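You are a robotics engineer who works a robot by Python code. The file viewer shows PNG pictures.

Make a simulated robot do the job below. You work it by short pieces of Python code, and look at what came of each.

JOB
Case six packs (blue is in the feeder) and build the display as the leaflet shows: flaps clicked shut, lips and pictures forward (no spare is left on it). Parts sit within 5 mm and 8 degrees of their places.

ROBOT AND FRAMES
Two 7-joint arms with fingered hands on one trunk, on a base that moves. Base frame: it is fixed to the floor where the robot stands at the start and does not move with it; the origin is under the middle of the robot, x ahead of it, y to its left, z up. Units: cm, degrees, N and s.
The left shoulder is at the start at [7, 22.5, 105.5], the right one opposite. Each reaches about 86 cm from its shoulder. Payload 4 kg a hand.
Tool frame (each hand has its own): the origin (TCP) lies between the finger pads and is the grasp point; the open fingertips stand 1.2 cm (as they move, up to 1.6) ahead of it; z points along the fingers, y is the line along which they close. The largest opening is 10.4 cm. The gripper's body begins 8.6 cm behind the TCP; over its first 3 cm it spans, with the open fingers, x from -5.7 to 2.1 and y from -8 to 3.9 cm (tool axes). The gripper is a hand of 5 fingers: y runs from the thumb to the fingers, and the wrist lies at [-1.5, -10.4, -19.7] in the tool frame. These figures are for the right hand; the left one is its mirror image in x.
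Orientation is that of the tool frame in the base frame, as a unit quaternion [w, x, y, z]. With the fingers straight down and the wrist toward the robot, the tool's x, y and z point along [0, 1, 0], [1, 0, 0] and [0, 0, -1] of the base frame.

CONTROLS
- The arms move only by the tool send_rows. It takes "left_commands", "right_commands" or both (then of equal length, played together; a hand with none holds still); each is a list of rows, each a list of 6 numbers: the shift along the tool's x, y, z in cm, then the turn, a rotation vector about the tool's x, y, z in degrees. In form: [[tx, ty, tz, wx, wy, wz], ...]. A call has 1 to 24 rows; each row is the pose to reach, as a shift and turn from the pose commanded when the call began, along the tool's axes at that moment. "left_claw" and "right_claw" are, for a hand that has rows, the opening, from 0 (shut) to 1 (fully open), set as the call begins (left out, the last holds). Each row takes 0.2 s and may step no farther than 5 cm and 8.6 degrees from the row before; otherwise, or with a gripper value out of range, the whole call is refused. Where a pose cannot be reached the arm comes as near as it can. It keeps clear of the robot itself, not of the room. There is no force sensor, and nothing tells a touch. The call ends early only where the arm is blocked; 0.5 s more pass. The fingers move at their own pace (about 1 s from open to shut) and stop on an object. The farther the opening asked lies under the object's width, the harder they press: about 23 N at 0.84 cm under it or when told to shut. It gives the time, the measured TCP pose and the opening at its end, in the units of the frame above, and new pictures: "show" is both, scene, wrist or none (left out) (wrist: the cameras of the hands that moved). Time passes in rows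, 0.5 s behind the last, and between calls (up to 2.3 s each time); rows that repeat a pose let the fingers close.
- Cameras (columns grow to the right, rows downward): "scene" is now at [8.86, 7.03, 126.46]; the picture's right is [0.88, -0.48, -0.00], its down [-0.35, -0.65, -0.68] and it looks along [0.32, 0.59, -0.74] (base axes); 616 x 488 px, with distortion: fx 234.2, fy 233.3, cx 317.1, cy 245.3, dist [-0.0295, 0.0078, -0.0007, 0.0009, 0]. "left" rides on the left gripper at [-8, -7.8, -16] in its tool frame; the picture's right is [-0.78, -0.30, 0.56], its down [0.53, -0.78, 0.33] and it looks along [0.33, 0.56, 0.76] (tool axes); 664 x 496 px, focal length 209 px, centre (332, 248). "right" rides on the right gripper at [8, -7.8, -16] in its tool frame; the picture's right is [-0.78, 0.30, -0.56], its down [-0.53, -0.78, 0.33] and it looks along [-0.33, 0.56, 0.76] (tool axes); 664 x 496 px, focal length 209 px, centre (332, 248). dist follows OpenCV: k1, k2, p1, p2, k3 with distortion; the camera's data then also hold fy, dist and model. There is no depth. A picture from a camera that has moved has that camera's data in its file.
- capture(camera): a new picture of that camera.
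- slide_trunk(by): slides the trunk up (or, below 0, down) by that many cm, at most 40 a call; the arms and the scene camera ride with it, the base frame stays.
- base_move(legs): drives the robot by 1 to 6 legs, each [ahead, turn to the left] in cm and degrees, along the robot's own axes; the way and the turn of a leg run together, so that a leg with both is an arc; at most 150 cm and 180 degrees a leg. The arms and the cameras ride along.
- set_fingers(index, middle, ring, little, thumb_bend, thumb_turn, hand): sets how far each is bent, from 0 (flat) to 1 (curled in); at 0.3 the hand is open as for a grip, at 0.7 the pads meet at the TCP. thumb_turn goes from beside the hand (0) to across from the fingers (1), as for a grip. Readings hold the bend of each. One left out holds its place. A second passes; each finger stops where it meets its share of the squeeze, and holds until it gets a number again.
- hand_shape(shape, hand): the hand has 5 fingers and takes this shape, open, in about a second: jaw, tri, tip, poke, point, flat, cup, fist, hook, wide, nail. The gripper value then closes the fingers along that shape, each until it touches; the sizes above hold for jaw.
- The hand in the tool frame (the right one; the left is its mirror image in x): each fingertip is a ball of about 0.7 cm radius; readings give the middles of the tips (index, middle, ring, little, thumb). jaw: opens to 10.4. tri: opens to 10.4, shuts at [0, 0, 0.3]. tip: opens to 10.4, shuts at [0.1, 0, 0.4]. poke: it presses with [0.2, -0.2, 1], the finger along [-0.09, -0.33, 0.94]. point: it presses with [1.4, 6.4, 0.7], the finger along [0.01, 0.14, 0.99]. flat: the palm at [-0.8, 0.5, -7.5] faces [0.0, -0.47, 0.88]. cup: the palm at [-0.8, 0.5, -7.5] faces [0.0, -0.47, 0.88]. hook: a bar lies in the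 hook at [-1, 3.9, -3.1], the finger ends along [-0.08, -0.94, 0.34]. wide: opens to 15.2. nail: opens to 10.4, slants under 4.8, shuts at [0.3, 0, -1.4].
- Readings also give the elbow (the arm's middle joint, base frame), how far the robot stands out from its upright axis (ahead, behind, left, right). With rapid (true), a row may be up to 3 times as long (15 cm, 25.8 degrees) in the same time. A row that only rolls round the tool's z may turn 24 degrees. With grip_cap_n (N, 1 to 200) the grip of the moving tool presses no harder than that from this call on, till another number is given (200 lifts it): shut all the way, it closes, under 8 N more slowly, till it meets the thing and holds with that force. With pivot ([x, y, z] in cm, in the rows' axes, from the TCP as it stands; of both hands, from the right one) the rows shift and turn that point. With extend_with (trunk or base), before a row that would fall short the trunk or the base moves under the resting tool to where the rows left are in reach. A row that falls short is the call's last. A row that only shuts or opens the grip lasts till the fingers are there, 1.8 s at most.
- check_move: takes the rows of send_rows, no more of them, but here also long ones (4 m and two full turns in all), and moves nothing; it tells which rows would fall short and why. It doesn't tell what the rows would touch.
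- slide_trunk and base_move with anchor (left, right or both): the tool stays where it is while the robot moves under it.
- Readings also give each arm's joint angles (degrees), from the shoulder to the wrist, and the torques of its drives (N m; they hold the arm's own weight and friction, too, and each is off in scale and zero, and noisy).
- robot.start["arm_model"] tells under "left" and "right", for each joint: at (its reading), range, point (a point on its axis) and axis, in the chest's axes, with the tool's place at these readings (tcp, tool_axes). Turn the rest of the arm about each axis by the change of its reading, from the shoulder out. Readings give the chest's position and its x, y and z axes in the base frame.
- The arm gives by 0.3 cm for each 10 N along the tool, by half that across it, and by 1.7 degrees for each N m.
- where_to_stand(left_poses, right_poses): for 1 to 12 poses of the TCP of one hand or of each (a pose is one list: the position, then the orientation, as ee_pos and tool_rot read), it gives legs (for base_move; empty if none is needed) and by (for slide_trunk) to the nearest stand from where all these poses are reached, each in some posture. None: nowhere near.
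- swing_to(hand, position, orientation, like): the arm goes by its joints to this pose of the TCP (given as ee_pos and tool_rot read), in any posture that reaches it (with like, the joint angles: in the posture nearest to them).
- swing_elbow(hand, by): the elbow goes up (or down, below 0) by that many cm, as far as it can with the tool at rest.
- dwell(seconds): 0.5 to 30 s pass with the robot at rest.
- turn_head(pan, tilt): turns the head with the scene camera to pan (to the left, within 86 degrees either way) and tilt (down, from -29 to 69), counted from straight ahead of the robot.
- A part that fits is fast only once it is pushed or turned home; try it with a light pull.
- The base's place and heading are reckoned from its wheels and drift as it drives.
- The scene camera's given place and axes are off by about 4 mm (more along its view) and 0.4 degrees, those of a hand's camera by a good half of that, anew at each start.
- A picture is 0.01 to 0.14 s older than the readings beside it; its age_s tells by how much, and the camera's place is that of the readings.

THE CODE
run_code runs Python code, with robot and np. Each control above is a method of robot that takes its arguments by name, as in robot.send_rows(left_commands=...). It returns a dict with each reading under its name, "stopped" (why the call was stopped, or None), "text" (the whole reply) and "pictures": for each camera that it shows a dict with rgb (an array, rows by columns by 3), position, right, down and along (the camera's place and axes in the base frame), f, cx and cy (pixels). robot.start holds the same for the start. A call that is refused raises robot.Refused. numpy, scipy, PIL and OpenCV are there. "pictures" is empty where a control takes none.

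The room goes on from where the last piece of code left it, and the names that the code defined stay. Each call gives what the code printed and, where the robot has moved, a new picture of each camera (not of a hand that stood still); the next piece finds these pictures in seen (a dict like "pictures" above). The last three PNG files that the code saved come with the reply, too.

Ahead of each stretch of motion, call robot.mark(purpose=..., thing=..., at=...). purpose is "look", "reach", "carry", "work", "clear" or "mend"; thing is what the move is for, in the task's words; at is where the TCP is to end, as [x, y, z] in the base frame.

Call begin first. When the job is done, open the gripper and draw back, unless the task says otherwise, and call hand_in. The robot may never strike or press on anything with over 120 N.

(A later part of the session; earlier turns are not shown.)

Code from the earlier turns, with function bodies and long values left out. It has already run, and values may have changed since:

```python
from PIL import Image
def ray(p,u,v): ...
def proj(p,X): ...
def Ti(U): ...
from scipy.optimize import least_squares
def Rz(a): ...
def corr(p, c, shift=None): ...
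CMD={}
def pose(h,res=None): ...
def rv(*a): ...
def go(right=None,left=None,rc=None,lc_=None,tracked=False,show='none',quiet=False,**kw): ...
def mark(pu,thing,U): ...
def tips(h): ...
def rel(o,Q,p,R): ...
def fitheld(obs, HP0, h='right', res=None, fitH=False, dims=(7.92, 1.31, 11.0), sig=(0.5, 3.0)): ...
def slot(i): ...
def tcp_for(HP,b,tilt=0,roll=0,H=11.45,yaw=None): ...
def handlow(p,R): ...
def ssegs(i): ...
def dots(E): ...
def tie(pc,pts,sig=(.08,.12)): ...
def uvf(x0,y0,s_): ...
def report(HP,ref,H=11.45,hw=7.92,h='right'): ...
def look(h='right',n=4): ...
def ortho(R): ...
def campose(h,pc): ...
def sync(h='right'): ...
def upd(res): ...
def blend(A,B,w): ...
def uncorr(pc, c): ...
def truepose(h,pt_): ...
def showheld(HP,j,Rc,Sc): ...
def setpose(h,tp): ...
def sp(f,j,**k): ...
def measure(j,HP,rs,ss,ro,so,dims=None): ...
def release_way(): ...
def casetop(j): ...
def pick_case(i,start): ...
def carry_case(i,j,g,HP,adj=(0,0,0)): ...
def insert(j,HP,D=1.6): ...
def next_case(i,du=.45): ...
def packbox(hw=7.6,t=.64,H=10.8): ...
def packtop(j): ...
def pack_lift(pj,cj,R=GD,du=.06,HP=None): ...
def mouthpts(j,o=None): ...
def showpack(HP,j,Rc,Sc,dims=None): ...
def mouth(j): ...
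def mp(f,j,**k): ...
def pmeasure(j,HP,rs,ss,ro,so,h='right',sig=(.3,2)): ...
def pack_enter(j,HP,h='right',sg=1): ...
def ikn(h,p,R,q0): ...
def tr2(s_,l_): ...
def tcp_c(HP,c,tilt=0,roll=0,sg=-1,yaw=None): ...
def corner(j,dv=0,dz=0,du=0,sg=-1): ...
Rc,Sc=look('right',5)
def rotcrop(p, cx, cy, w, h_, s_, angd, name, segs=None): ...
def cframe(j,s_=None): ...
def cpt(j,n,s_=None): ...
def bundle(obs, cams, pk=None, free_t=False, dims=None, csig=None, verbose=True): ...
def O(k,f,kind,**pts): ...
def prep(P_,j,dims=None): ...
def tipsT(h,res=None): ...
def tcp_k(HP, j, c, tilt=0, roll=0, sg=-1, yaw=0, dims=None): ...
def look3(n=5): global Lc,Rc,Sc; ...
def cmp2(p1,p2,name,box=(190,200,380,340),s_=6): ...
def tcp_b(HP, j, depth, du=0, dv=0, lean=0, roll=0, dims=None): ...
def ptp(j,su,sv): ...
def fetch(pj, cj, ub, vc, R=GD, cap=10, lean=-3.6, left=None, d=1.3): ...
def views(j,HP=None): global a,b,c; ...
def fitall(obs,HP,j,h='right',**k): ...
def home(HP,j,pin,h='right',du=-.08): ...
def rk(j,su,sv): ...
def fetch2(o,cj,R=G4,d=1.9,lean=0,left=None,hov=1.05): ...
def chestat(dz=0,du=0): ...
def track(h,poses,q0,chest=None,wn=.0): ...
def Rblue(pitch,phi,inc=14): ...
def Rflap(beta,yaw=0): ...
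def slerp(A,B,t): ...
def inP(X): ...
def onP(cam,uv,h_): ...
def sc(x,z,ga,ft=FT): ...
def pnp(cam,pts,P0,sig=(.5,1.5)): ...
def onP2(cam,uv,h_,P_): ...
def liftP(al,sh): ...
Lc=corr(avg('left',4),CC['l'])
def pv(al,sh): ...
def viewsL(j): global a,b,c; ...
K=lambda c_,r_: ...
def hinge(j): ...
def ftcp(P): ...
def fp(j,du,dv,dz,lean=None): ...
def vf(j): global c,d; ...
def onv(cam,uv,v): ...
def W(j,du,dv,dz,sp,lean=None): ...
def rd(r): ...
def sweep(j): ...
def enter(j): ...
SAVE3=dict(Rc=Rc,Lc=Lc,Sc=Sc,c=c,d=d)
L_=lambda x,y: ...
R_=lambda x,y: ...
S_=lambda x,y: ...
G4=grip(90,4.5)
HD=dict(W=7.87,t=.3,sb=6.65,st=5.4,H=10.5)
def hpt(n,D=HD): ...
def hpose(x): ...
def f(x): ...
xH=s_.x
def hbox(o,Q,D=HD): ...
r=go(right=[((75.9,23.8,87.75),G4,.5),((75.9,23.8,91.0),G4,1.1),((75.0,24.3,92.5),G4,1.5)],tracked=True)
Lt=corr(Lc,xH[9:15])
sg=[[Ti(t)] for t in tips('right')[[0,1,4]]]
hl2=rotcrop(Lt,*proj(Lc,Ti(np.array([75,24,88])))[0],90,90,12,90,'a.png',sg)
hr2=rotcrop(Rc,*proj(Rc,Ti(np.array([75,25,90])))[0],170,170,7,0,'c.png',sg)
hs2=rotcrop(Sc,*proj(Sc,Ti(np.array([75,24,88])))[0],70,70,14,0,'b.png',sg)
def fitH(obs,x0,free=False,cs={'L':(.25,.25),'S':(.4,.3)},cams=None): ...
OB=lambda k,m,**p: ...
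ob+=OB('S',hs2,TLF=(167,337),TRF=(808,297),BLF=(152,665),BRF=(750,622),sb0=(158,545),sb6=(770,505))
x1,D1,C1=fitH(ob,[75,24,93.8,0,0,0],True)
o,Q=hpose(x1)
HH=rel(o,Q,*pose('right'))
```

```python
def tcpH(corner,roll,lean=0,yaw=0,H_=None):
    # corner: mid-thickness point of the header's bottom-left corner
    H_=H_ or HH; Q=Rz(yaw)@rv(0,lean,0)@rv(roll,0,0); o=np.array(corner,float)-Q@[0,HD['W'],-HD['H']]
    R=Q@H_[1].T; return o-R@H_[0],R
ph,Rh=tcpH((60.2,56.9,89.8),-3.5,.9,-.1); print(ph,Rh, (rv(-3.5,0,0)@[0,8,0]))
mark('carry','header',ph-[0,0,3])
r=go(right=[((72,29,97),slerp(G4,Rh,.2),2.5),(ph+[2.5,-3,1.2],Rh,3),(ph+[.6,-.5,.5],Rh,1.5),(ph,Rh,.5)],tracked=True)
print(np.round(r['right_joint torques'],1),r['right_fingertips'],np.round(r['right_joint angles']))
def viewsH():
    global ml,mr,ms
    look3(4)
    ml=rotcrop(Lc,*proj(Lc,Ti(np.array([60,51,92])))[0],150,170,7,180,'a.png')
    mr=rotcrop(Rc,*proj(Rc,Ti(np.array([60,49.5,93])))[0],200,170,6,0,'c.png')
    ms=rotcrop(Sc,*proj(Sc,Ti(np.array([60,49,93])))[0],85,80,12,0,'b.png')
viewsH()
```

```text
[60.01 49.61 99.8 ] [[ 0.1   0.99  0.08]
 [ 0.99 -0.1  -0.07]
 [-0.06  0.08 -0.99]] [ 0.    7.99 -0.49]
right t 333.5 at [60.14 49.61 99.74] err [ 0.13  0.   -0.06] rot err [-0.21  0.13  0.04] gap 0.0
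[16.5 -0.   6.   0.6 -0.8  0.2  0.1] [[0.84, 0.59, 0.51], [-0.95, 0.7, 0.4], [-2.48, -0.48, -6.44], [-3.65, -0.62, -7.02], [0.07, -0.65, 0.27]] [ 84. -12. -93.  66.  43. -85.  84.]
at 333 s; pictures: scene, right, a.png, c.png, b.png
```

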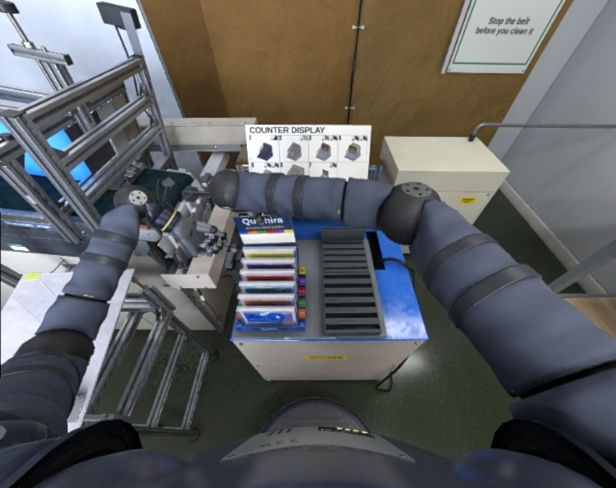

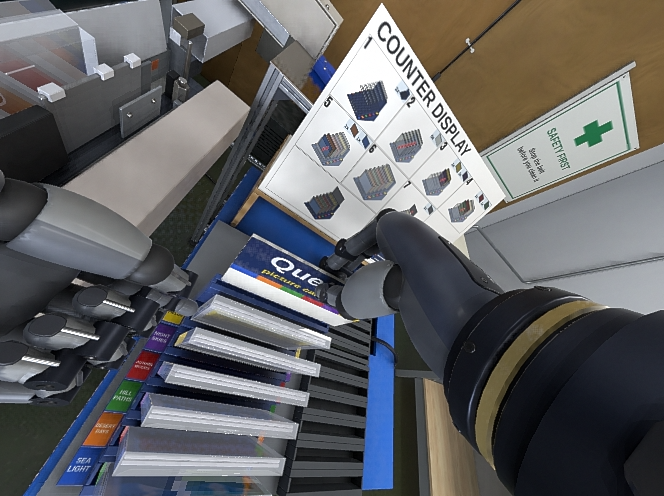

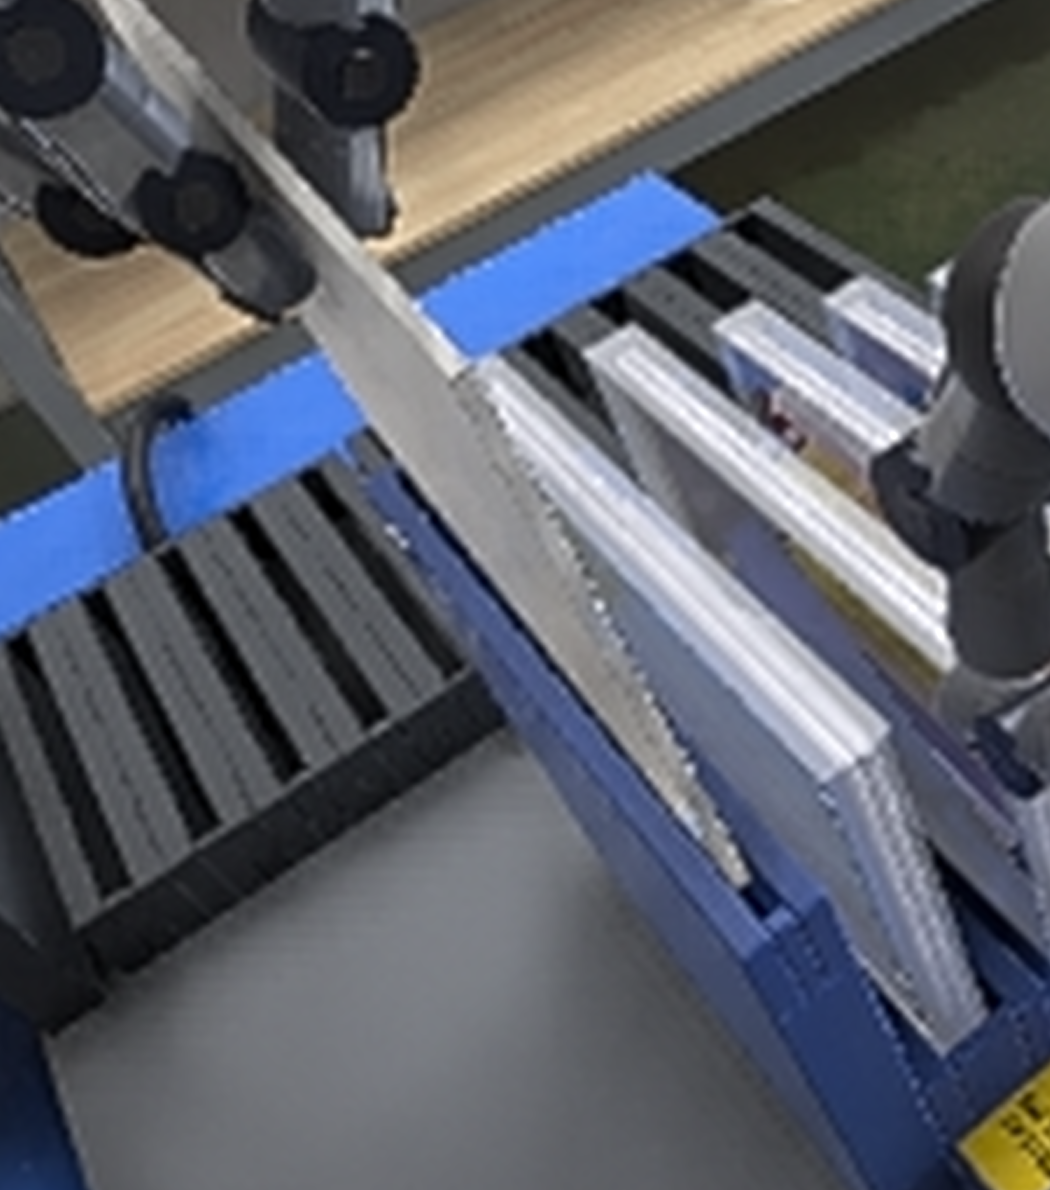

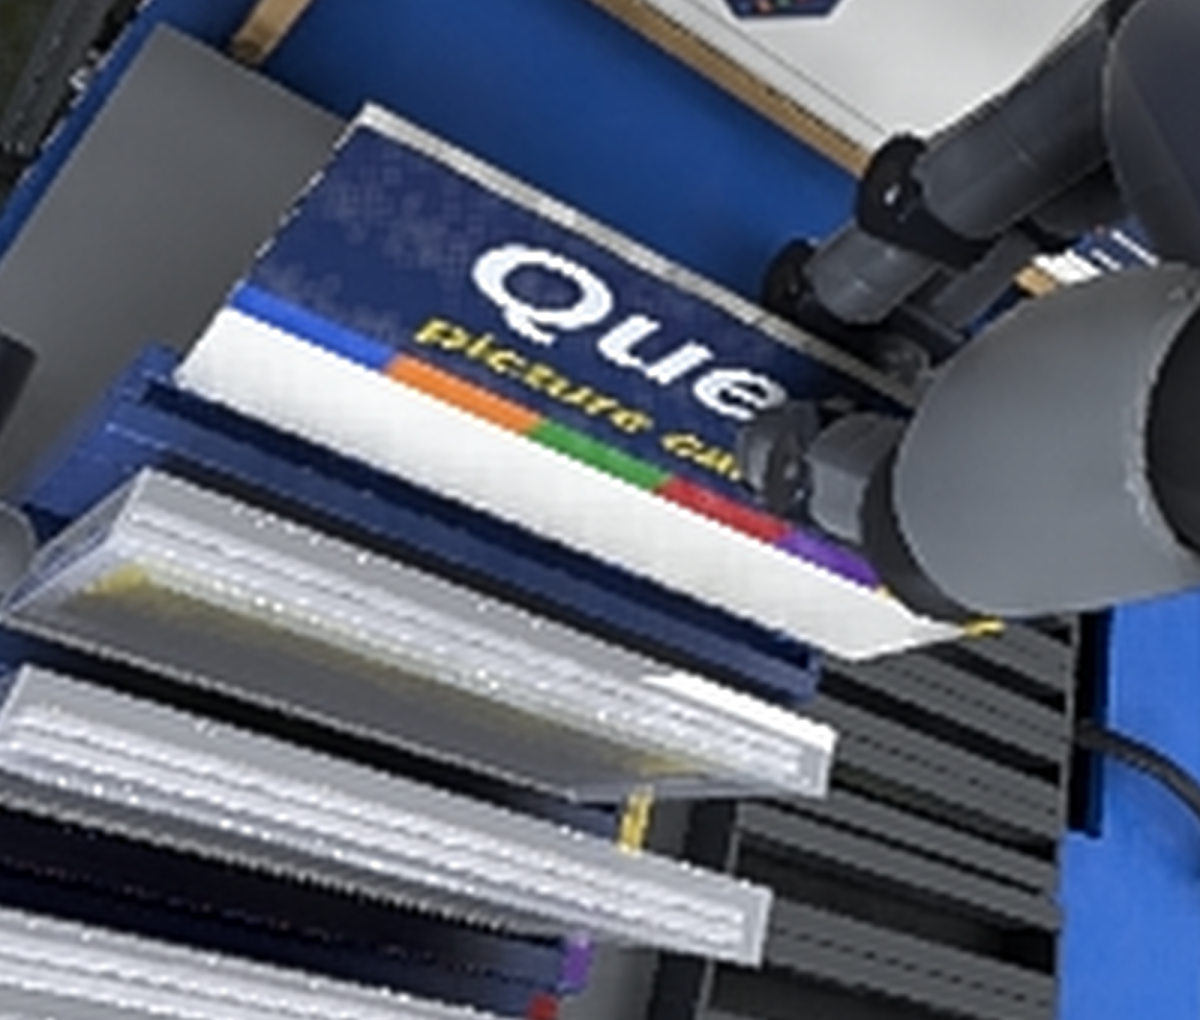

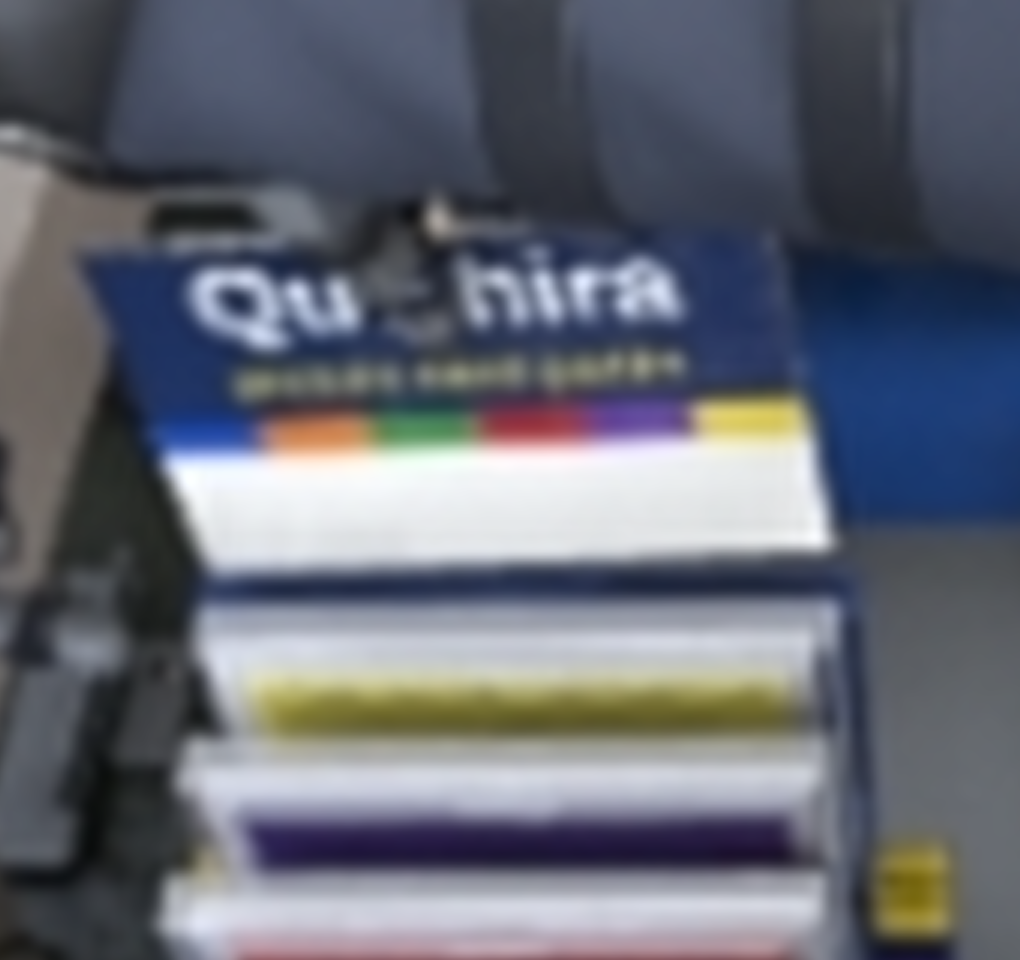

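```python
def zoomH():
    global z1,z2,z3
    z1=rotcrop(Lc,*proj(Lc,Ti(np.array([60,56,89])))[0],60,60,18,180,'a.png')
    z2=rotcrop(Rc,*proj(Rc,Ti(np.array([60,56,89.3])))[0],50,50,14,0,'t1.png')
    z3_=rotcrop(Rc,*proj(Rc,Ti(np.array([60,42,89.5])))[0],50,50,14,0,'t2.png')
    z3=lambda x,y:z3_(x-700,y)
    I=Image.new('RGB',(1400,700)); I.paste(Image.open('t1.png'),(0,0)); I.paste(Image.open('t2.png'),(700,0)); I.save('c.png')
zoomH()
z4=rotcrop(Lc,*proj(Lc,Ti(np.array([60,52,97])))[0],140,140,8,180,'b.png')
```

```text
at 333 s; pictures: t2.png, c.png, b.png
```

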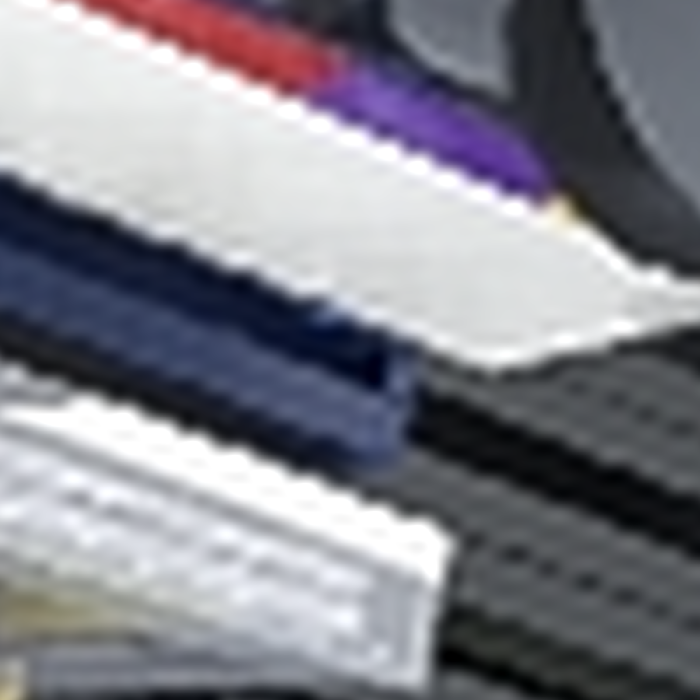

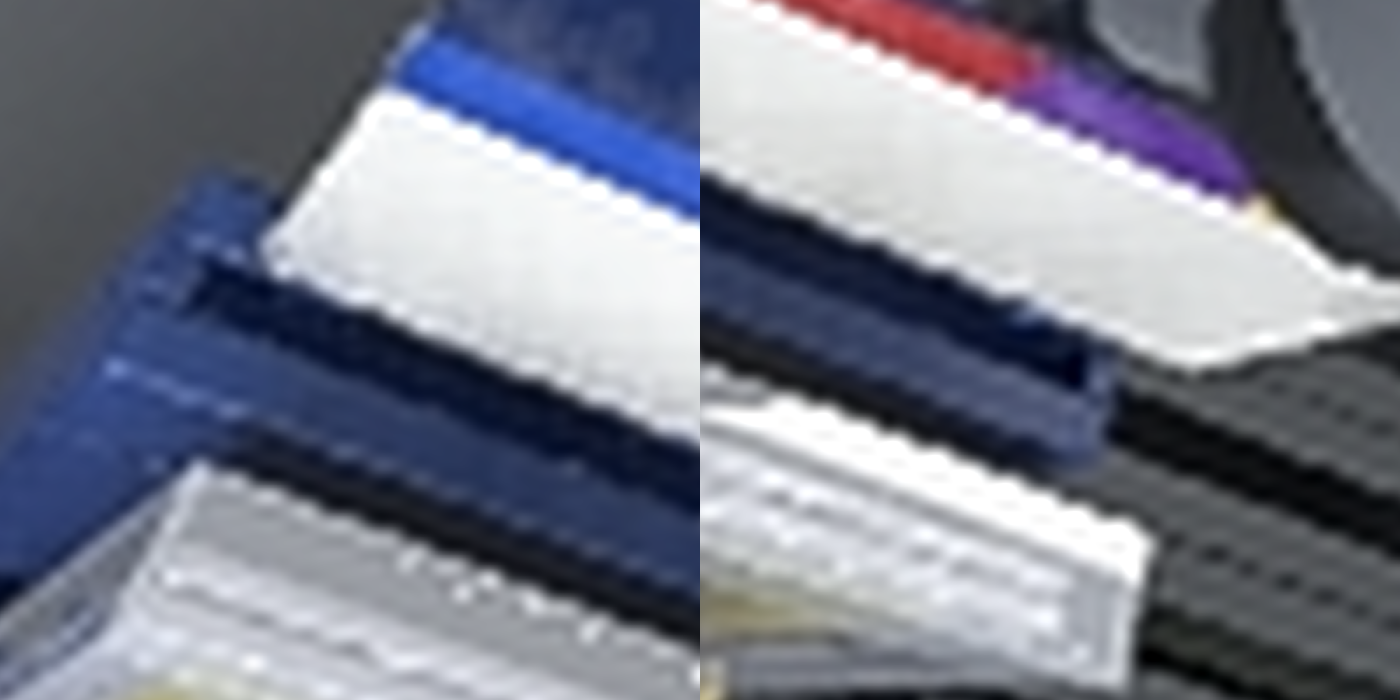

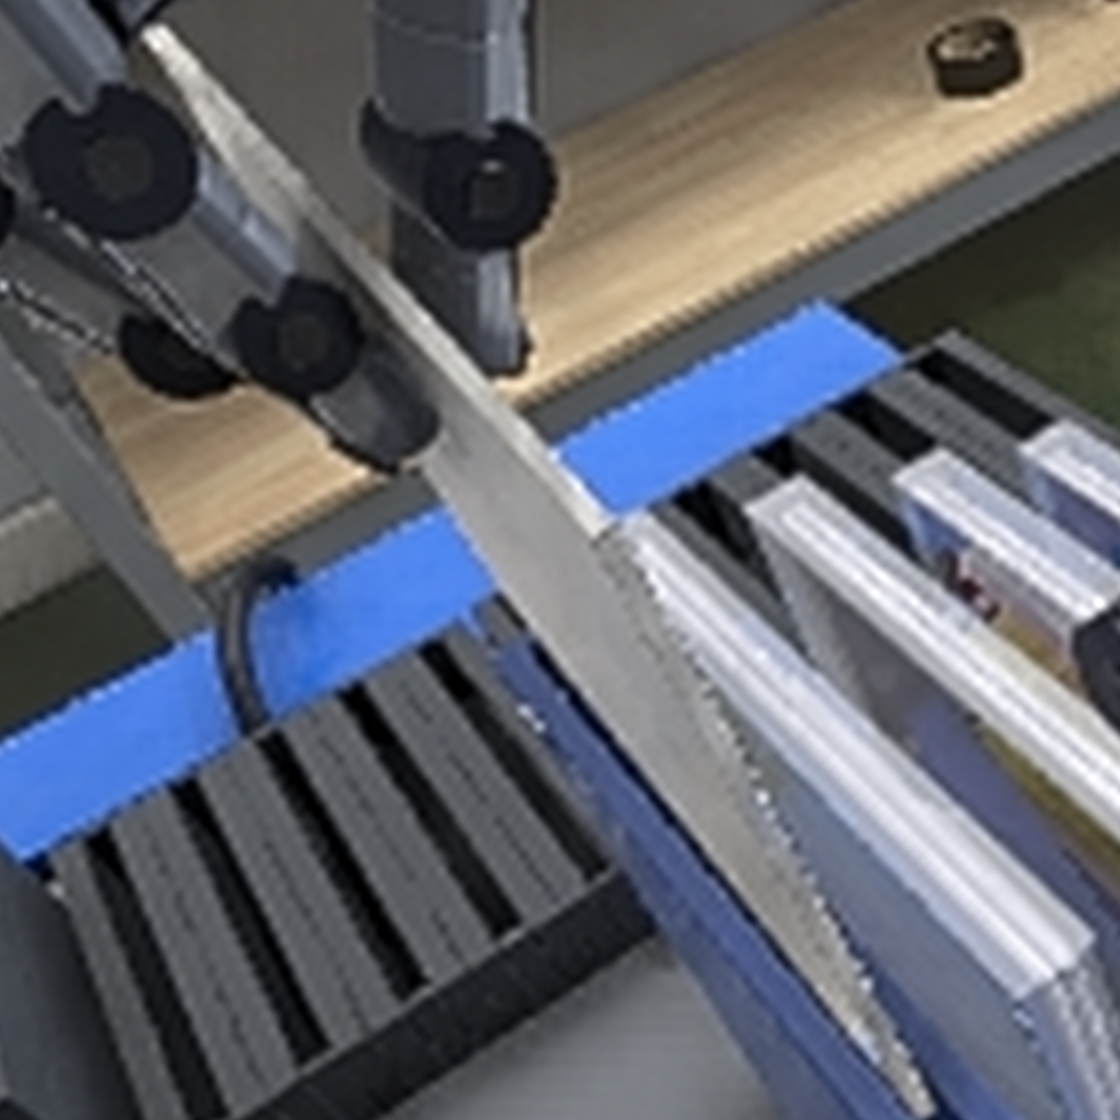

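View /a.png

```text
The path /a.png does not exist. Please provide a valid path.
```

```python
z1=rotcrop(Lc,*proj(Lc,Ti(np.array([60,56,89])))[0],60,60,18,180,'a.png')
z5=rotcrop(Lc,*proj(Lc,Ti(np.array([60,43,89.5])))[0],60,60,18,180,'b.png')
```

```text
at 333 s; pictures: a.png, b.png
```

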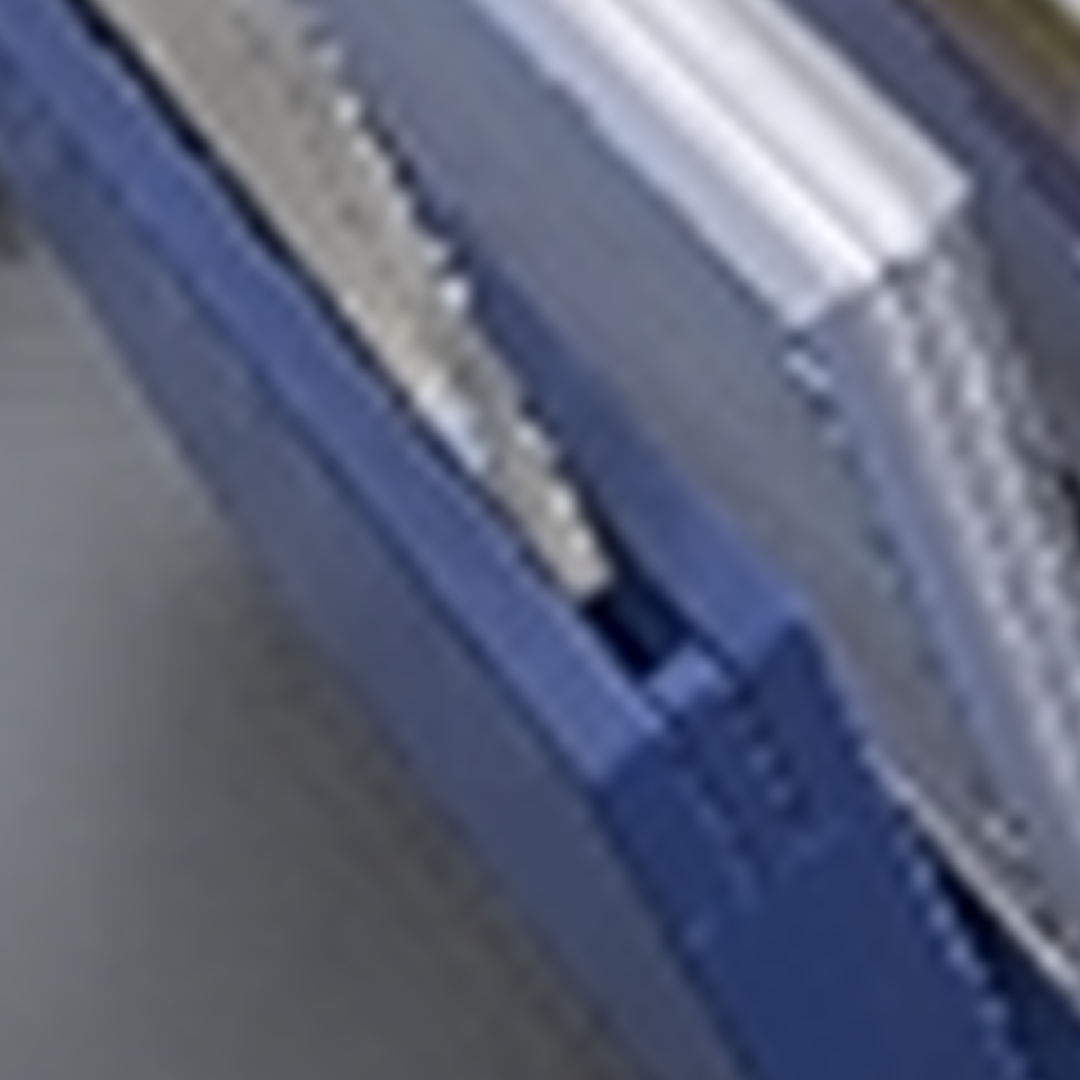

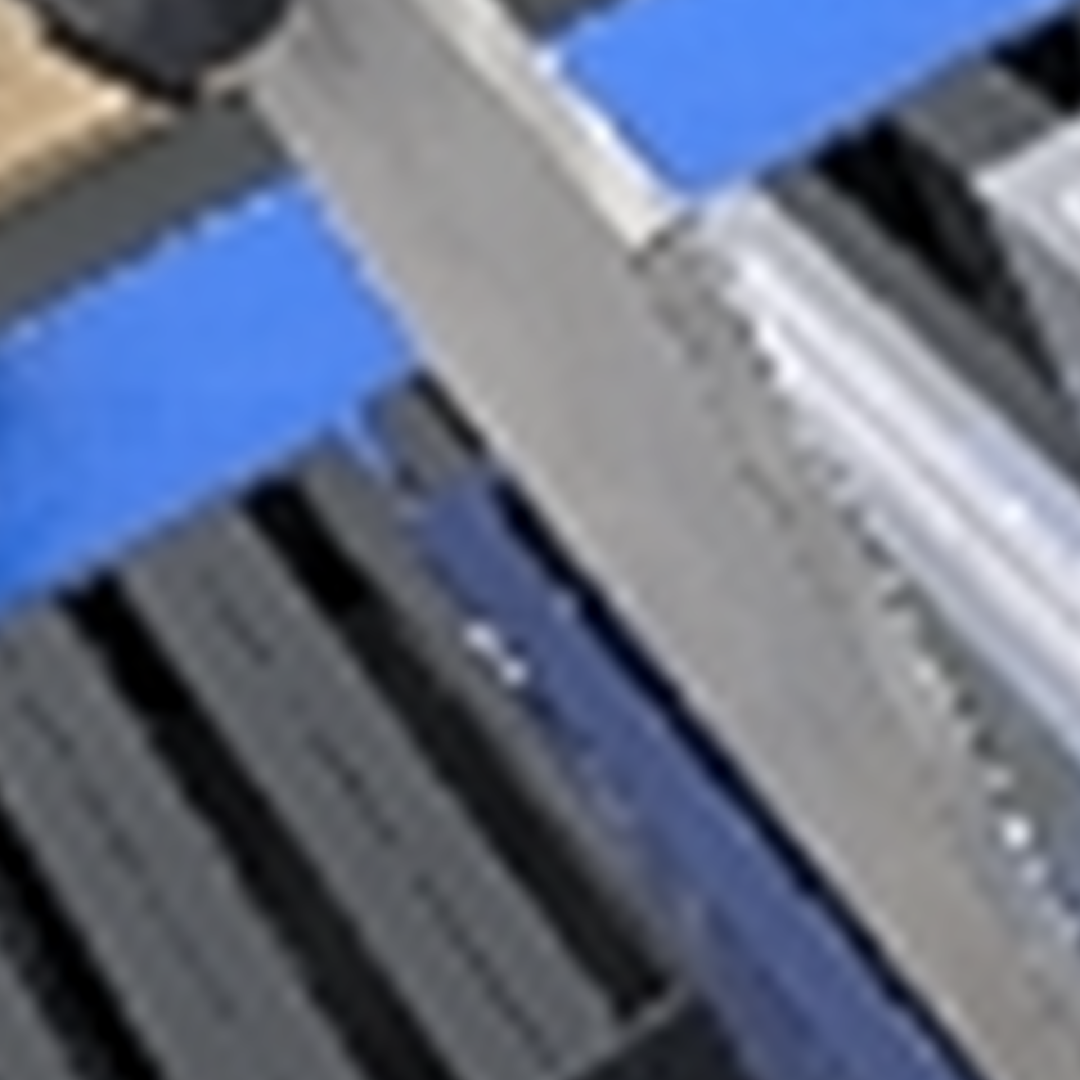

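```python
PN=dict(a=.83,b=8.55,s=.22,l=8.25)
def ppt(n,xp,P=None):
    P=P or PN; su=-1 if n[2]=='F' else 1; sv=1 if n[1]=='L' else -1
    k=[su*P['a'],sv*P['b'],0] if n[0]=='p' else [su*P['s'],sv*P['l'],0]
    return np.array(xp[:3])+Rz(xp[3])@k
def joint(obs,cams,x0,xp0,lines=(),free=True,verbose=True):
    ks=[k for k in cams if k!='R']; sg=np.array([.1,.08,.1,.1,.03,.1,.1,.05,.1])*(1 if free else .1)
    d0=np.array([HD['H'],HD['W'],HD['sb'],HD['st'],HD['t'],PN['a'],PN['b'],PN['s'],PN['l']])
    def un(x):
        D=dict(zip(('H','W','sb','st','t'),x[10:15])); P=dict(zip('absl',x[15:19])); C={'R':cams['R']}
        for i,k in enumerate(ks): C[k]=corr(cams[k],x[19+6*i:25+6*i])
        return D,P,C
    def X(n,x,D,P):
        if n[0] in 'pq': return ppt(n,x[6:10],P)
        o,Q=hpose(x); return o+Q@hpt(n,D)
    def f(x):
        D,P,C=un(x); e=[]
        for k,n,uv in obs: e+=list((proj(C[k],Ti(X(n,x,D,P)))[0]-uv)/(.5 if k!='S' else .6))
        for k,n1,n2,uvs in lines:
            A_,B_=X(n1,x,D,P),X(n2,x,D,P)
            for uv in uvs:
                o_,r_=ray(C[k],*uv); nn=np.cross(Ti(A_)-o_,Ti(B_)-o_); e.append(nn@r_/np.linalg.norm(nn)/np.linalg.norm(r_)*209/.4)
        e+=list((x[10:19]-d0)/sg)+[(x[9]+.1)/.3]
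        for i,k in enumerate(ks): e+=list(x[19+6*i:22+6*i]/.3)+list(x[22+6*i:25+6*i]/.3)
        return np.array(e)
    s_=least_squares(f,np.r_[x0,xp0,d0,np.zeros(6*len(ks))]); x=s_.x; D,P,C=un(x)
    o,Q=hpose(x); Mp=Rz(x[9]).T; cl=Mp@(o+Q@[0,D['W'],-D['H']]-x[6:9]); cr=Mp@(o+Q@[0,-D['W'],-D['H']]-x[6:9])
    if verbose:
        print('hdr',x[:6],'panel',x[6:10],'dims',x[10:19]); print('cams',ks,x[19:].reshape(-1,6))
        print('res',[(k,n,[round(float(z),1) for z in s_.fun[2*i:2*i+2]*.5]) for i,(k,n,_) in enumerate(obs) if np.abs(s_.fun[2*i:2*i+2]*.5).max()>.6])
        if lines: print('line res',np.round(s_.fun[2*len(obs):2*len(obs)+sum(len(l[3]) for l in lines)]*.4,1))
    print('left corner rel slot centre',cl,'right corner',cr,'slot half len',round(P['l'],2))
    return dict(x=x[:6],xp=x[6:10],D=D,P=P,C=C,cl=cl,cr=cr)
obP=OB('R3',SAVE3['c'],pRF=(743,973),pRB=(884,975),pLF=(531,352),pLB=(635,374),qRF=(793,952),qRB=(826,952),qLF=(570,371),qLB=(603,377))
obP+=OB('L3',SAVE3['d'],pRF=(213,151),pRB=(133,198),pLF=(815,778),pLB=(713,880),qLF=(765,796),qLB=(737,818),qRF=(192,181),qRB=(168,194))
ob=OB('L',z1,BLB=(580,602),BLF=(615,580),pLF=(808,613),pLB=(595,788),qLB=(645,685),qLF=(697,643))+OB('L',z5,TLB=(640,250),TLF=(688,212),pRB=(412,512),qRB=(492,487))+OB('L',z4,TRB=(140,35),TRF=(160,24))
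ob+=OB('R',z2,BLF=(268,268),sb0=(385,83),pLF=(95,362),pLB=(215,160),qLF=(178,305),qLB=(207,258))+OB('R',z3,BRF=(1190,375),pRF=(1095,475),qRF=(1082,392))
ob+=OB('R',mr,TLF=(360,122),TLB=(368,102),sb1=(385,378),sb2=(527,437),sb3=(655,492),sb4=(772,540),sb6=(985,632))
ob+=OB('S',ms,TLF=(82,258),TRF=(775,232),BLF=(213,572),BRF=(835,547),sb0=(160,460),sb6=(812,430))
ln=[('L','BLB','BRB',[z5(520,483),z5(800,797),z1(205,143),z1(420,405)]),('L','TRB','BRB',[z5(252,92),z5(330,205),z5(418,355)]),('L','qLB','qRB',[z5(575,608),z5(810,885),z1(190,155),z1(490,515)])]
CAMS={'R':Rc,'L':Lc,'S':Sc,'R3':SAVE3['Rc'],'L3':SAVE3['Lc']}
J=joint(ob+obP,CAMS,[60.2,49.6,101,-3.5,.9,0],[60.05,49.2,88.75,-.1],ln)
def ovH(J):
    o,Q=hpose(J['x']); D=J['D']; P_=lambda n:Ti(o+Q@hpt(n,D)); q_=lambda n:Ti(ppt(n,J['xp'],J['P']))
    return [[P_(n) for n in ('TLF','TRF','BRF','BLF','TLF')],[P_(n) for n in ('TLB','TRB','BRB','BLB','TLB')],[q_(n) for n in ('qLF','qRF','qRB','qLB','qLF')],[q_(n) for n in ('pLF','pRF','pRB','pLB','pLF')]]
rotcrop(J['C']['L'],*proj(Lc,Ti(np.array([60,51,89.5])))[0],100,110,11,180,'a.png',ovH(J))
rotcrop(Rc,*proj(Rc,Ti(np.array([60,49.5,91])))[0],150,110,9,0,'c.png',ovH(J));
```

```text
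hdr [ 60.49  49.66 101.1   -3.83   1.32  -0.9 ] panel [60.18 49.09 88.83 -0.2 ] dims [10.97  8.01  6.65  5.91  0.28  0.85  8.48  0.22  8.13]
cams ['L', 'S', 'R3', 'L3'] [[ 0.33 -0.1   0.03  0.13  0.01 -0.06]
 [ 0.03 -0.14 -0.04  0.11  0.11 -0.02]
 [-0.07 -0.04  0.14 -0.13  0.05  0.05]
 [ 0.22 -0.24 -0.14  0.14  0.02  0.08]]
res [('R', 'BLF', [-0.7, 0.3]), ('R', 'pLB', [-0.8, 0.7]), ('R', 'BRF', [0.9, -0.1]), ('R', 'sb1', [-0.1, -0.7]), ('R', 'sb6', [-0.8, 0.2]), ('R3', 'pLB', [0.2, 0.8]), ('L3', 'pLF', [-1.0, -0.3])]
line res [-0.2  1.1 -0.5 -0.2 -0.1 -0.3  0.1 -0.2  0.  -0.5 -0.3]
left corner rel slot centre [0.13 7.84 0.79] right corner [-0.04 -8.14  1.86] slot half len 8.13
at 333 s; pictures: a.png, c.png
```

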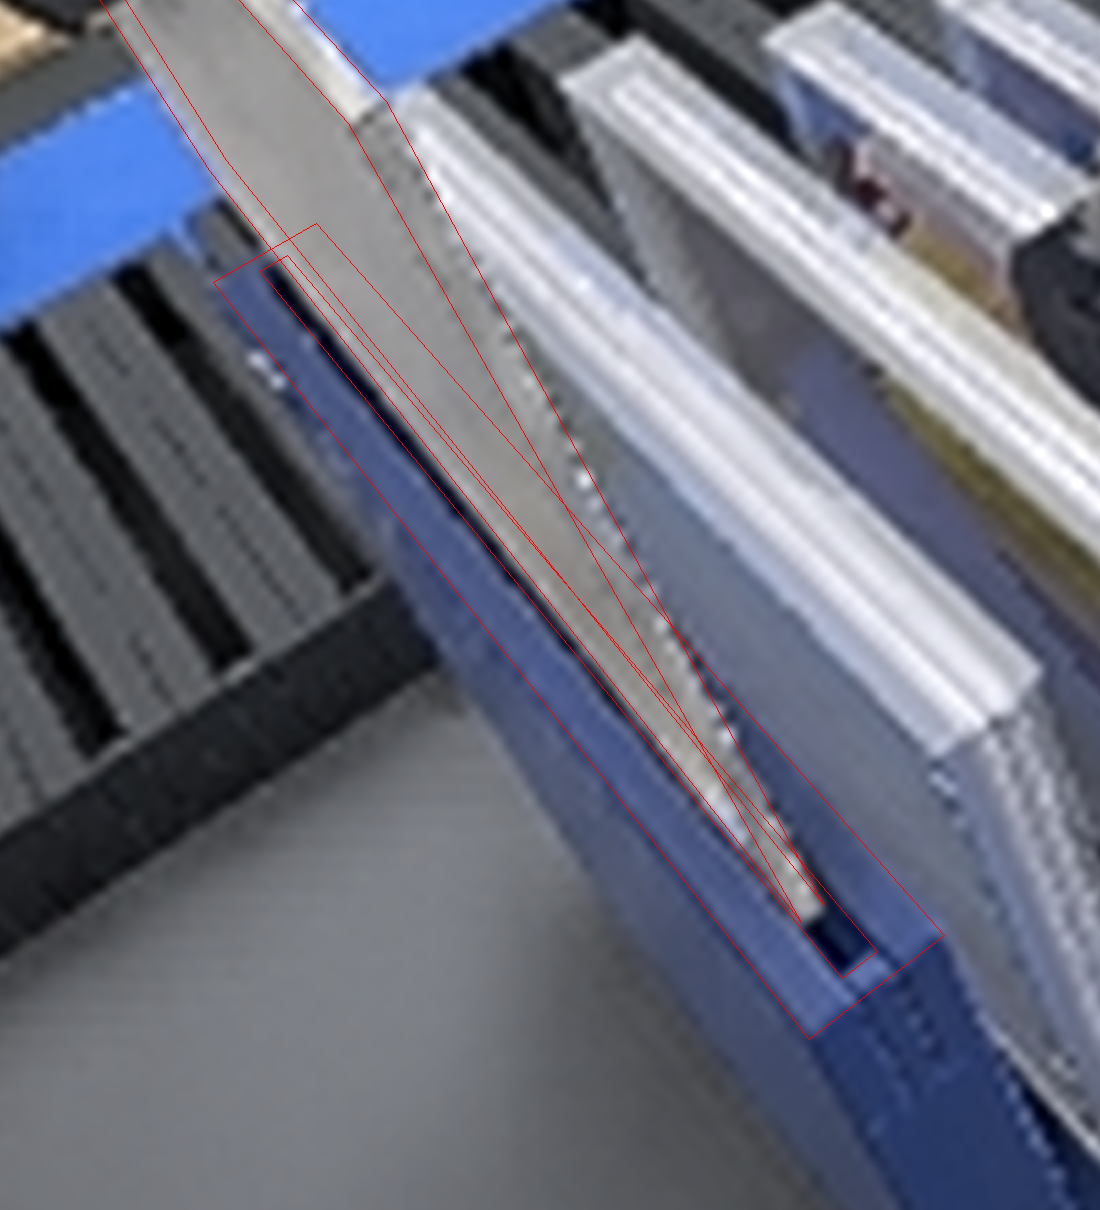

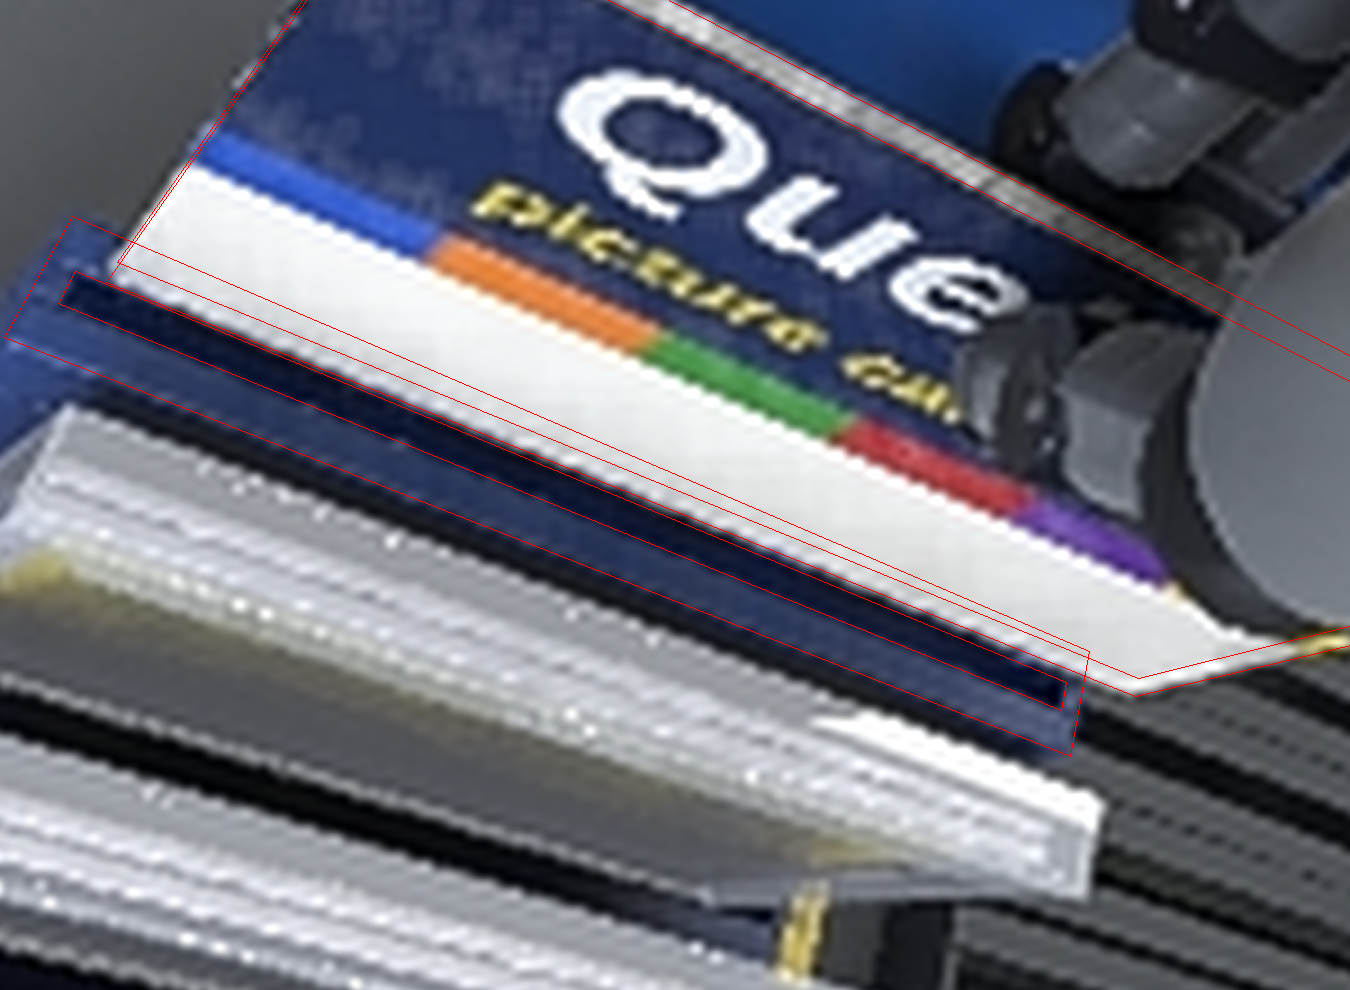

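```python
HD.update(J['D']); PN.update(J['P']); XP=J['xp'].copy()
HH=rel(*hpose(J['x']),*CMD['right']); print(HH[0])
def cor(du,dv,dz): return XP[:3]+Rz(XP[3])@[du,dv,dz]
ph,Rh=tcpH(cor(0,7.85,.15),-3.8,1.3,XP[3]); print(ph-CMD['right'][0])
r=go(right=[(ph,Rh,.35)],tracked=True)
def zoomH(n=6):
    global z1,z2,z3,z5
    look3(n)
    z2=rotcrop(Rc,*proj(Rc,Ti(np.array([60,56,89.3])))[0],50,50,14,0,'t1.png')
    z3_=rotcrop(Rc,*proj(Rc,Ti(np.array([60,42,89.5])))[0],50,50,14,0,'t2.png')
    z3=lambda x,y:z3_(x-700,y)
    I=Image.new('RGB',(1400,700)); I.paste(Image.open('t1.png'),(0,0)); I.paste(Image.open('t2.png'),(700,0)); I.save('c.png')
    z1=rotcrop(Lc,*proj(Lc,Ti(np.array([60,56,89])))[0],60,60,18,180,'a.png')
    z5=rotcrop(Lc,*proj(Lc,Ti(np.array([60,43,89.5])))[0],60,60,18,180,'b.png')
zoomH()
```

```text
[ 0.02  0.58 -1.26]
[-0.05  0.   -0.64]
right t 334.3 at [60.11 49.6  99.09] err [ 0.15 -0.01 -0.07] rot err [-0.21  0.33 -0.18] gap 0.0
at 334 s; pictures: scene, right, c.png, a.png, b.png
```

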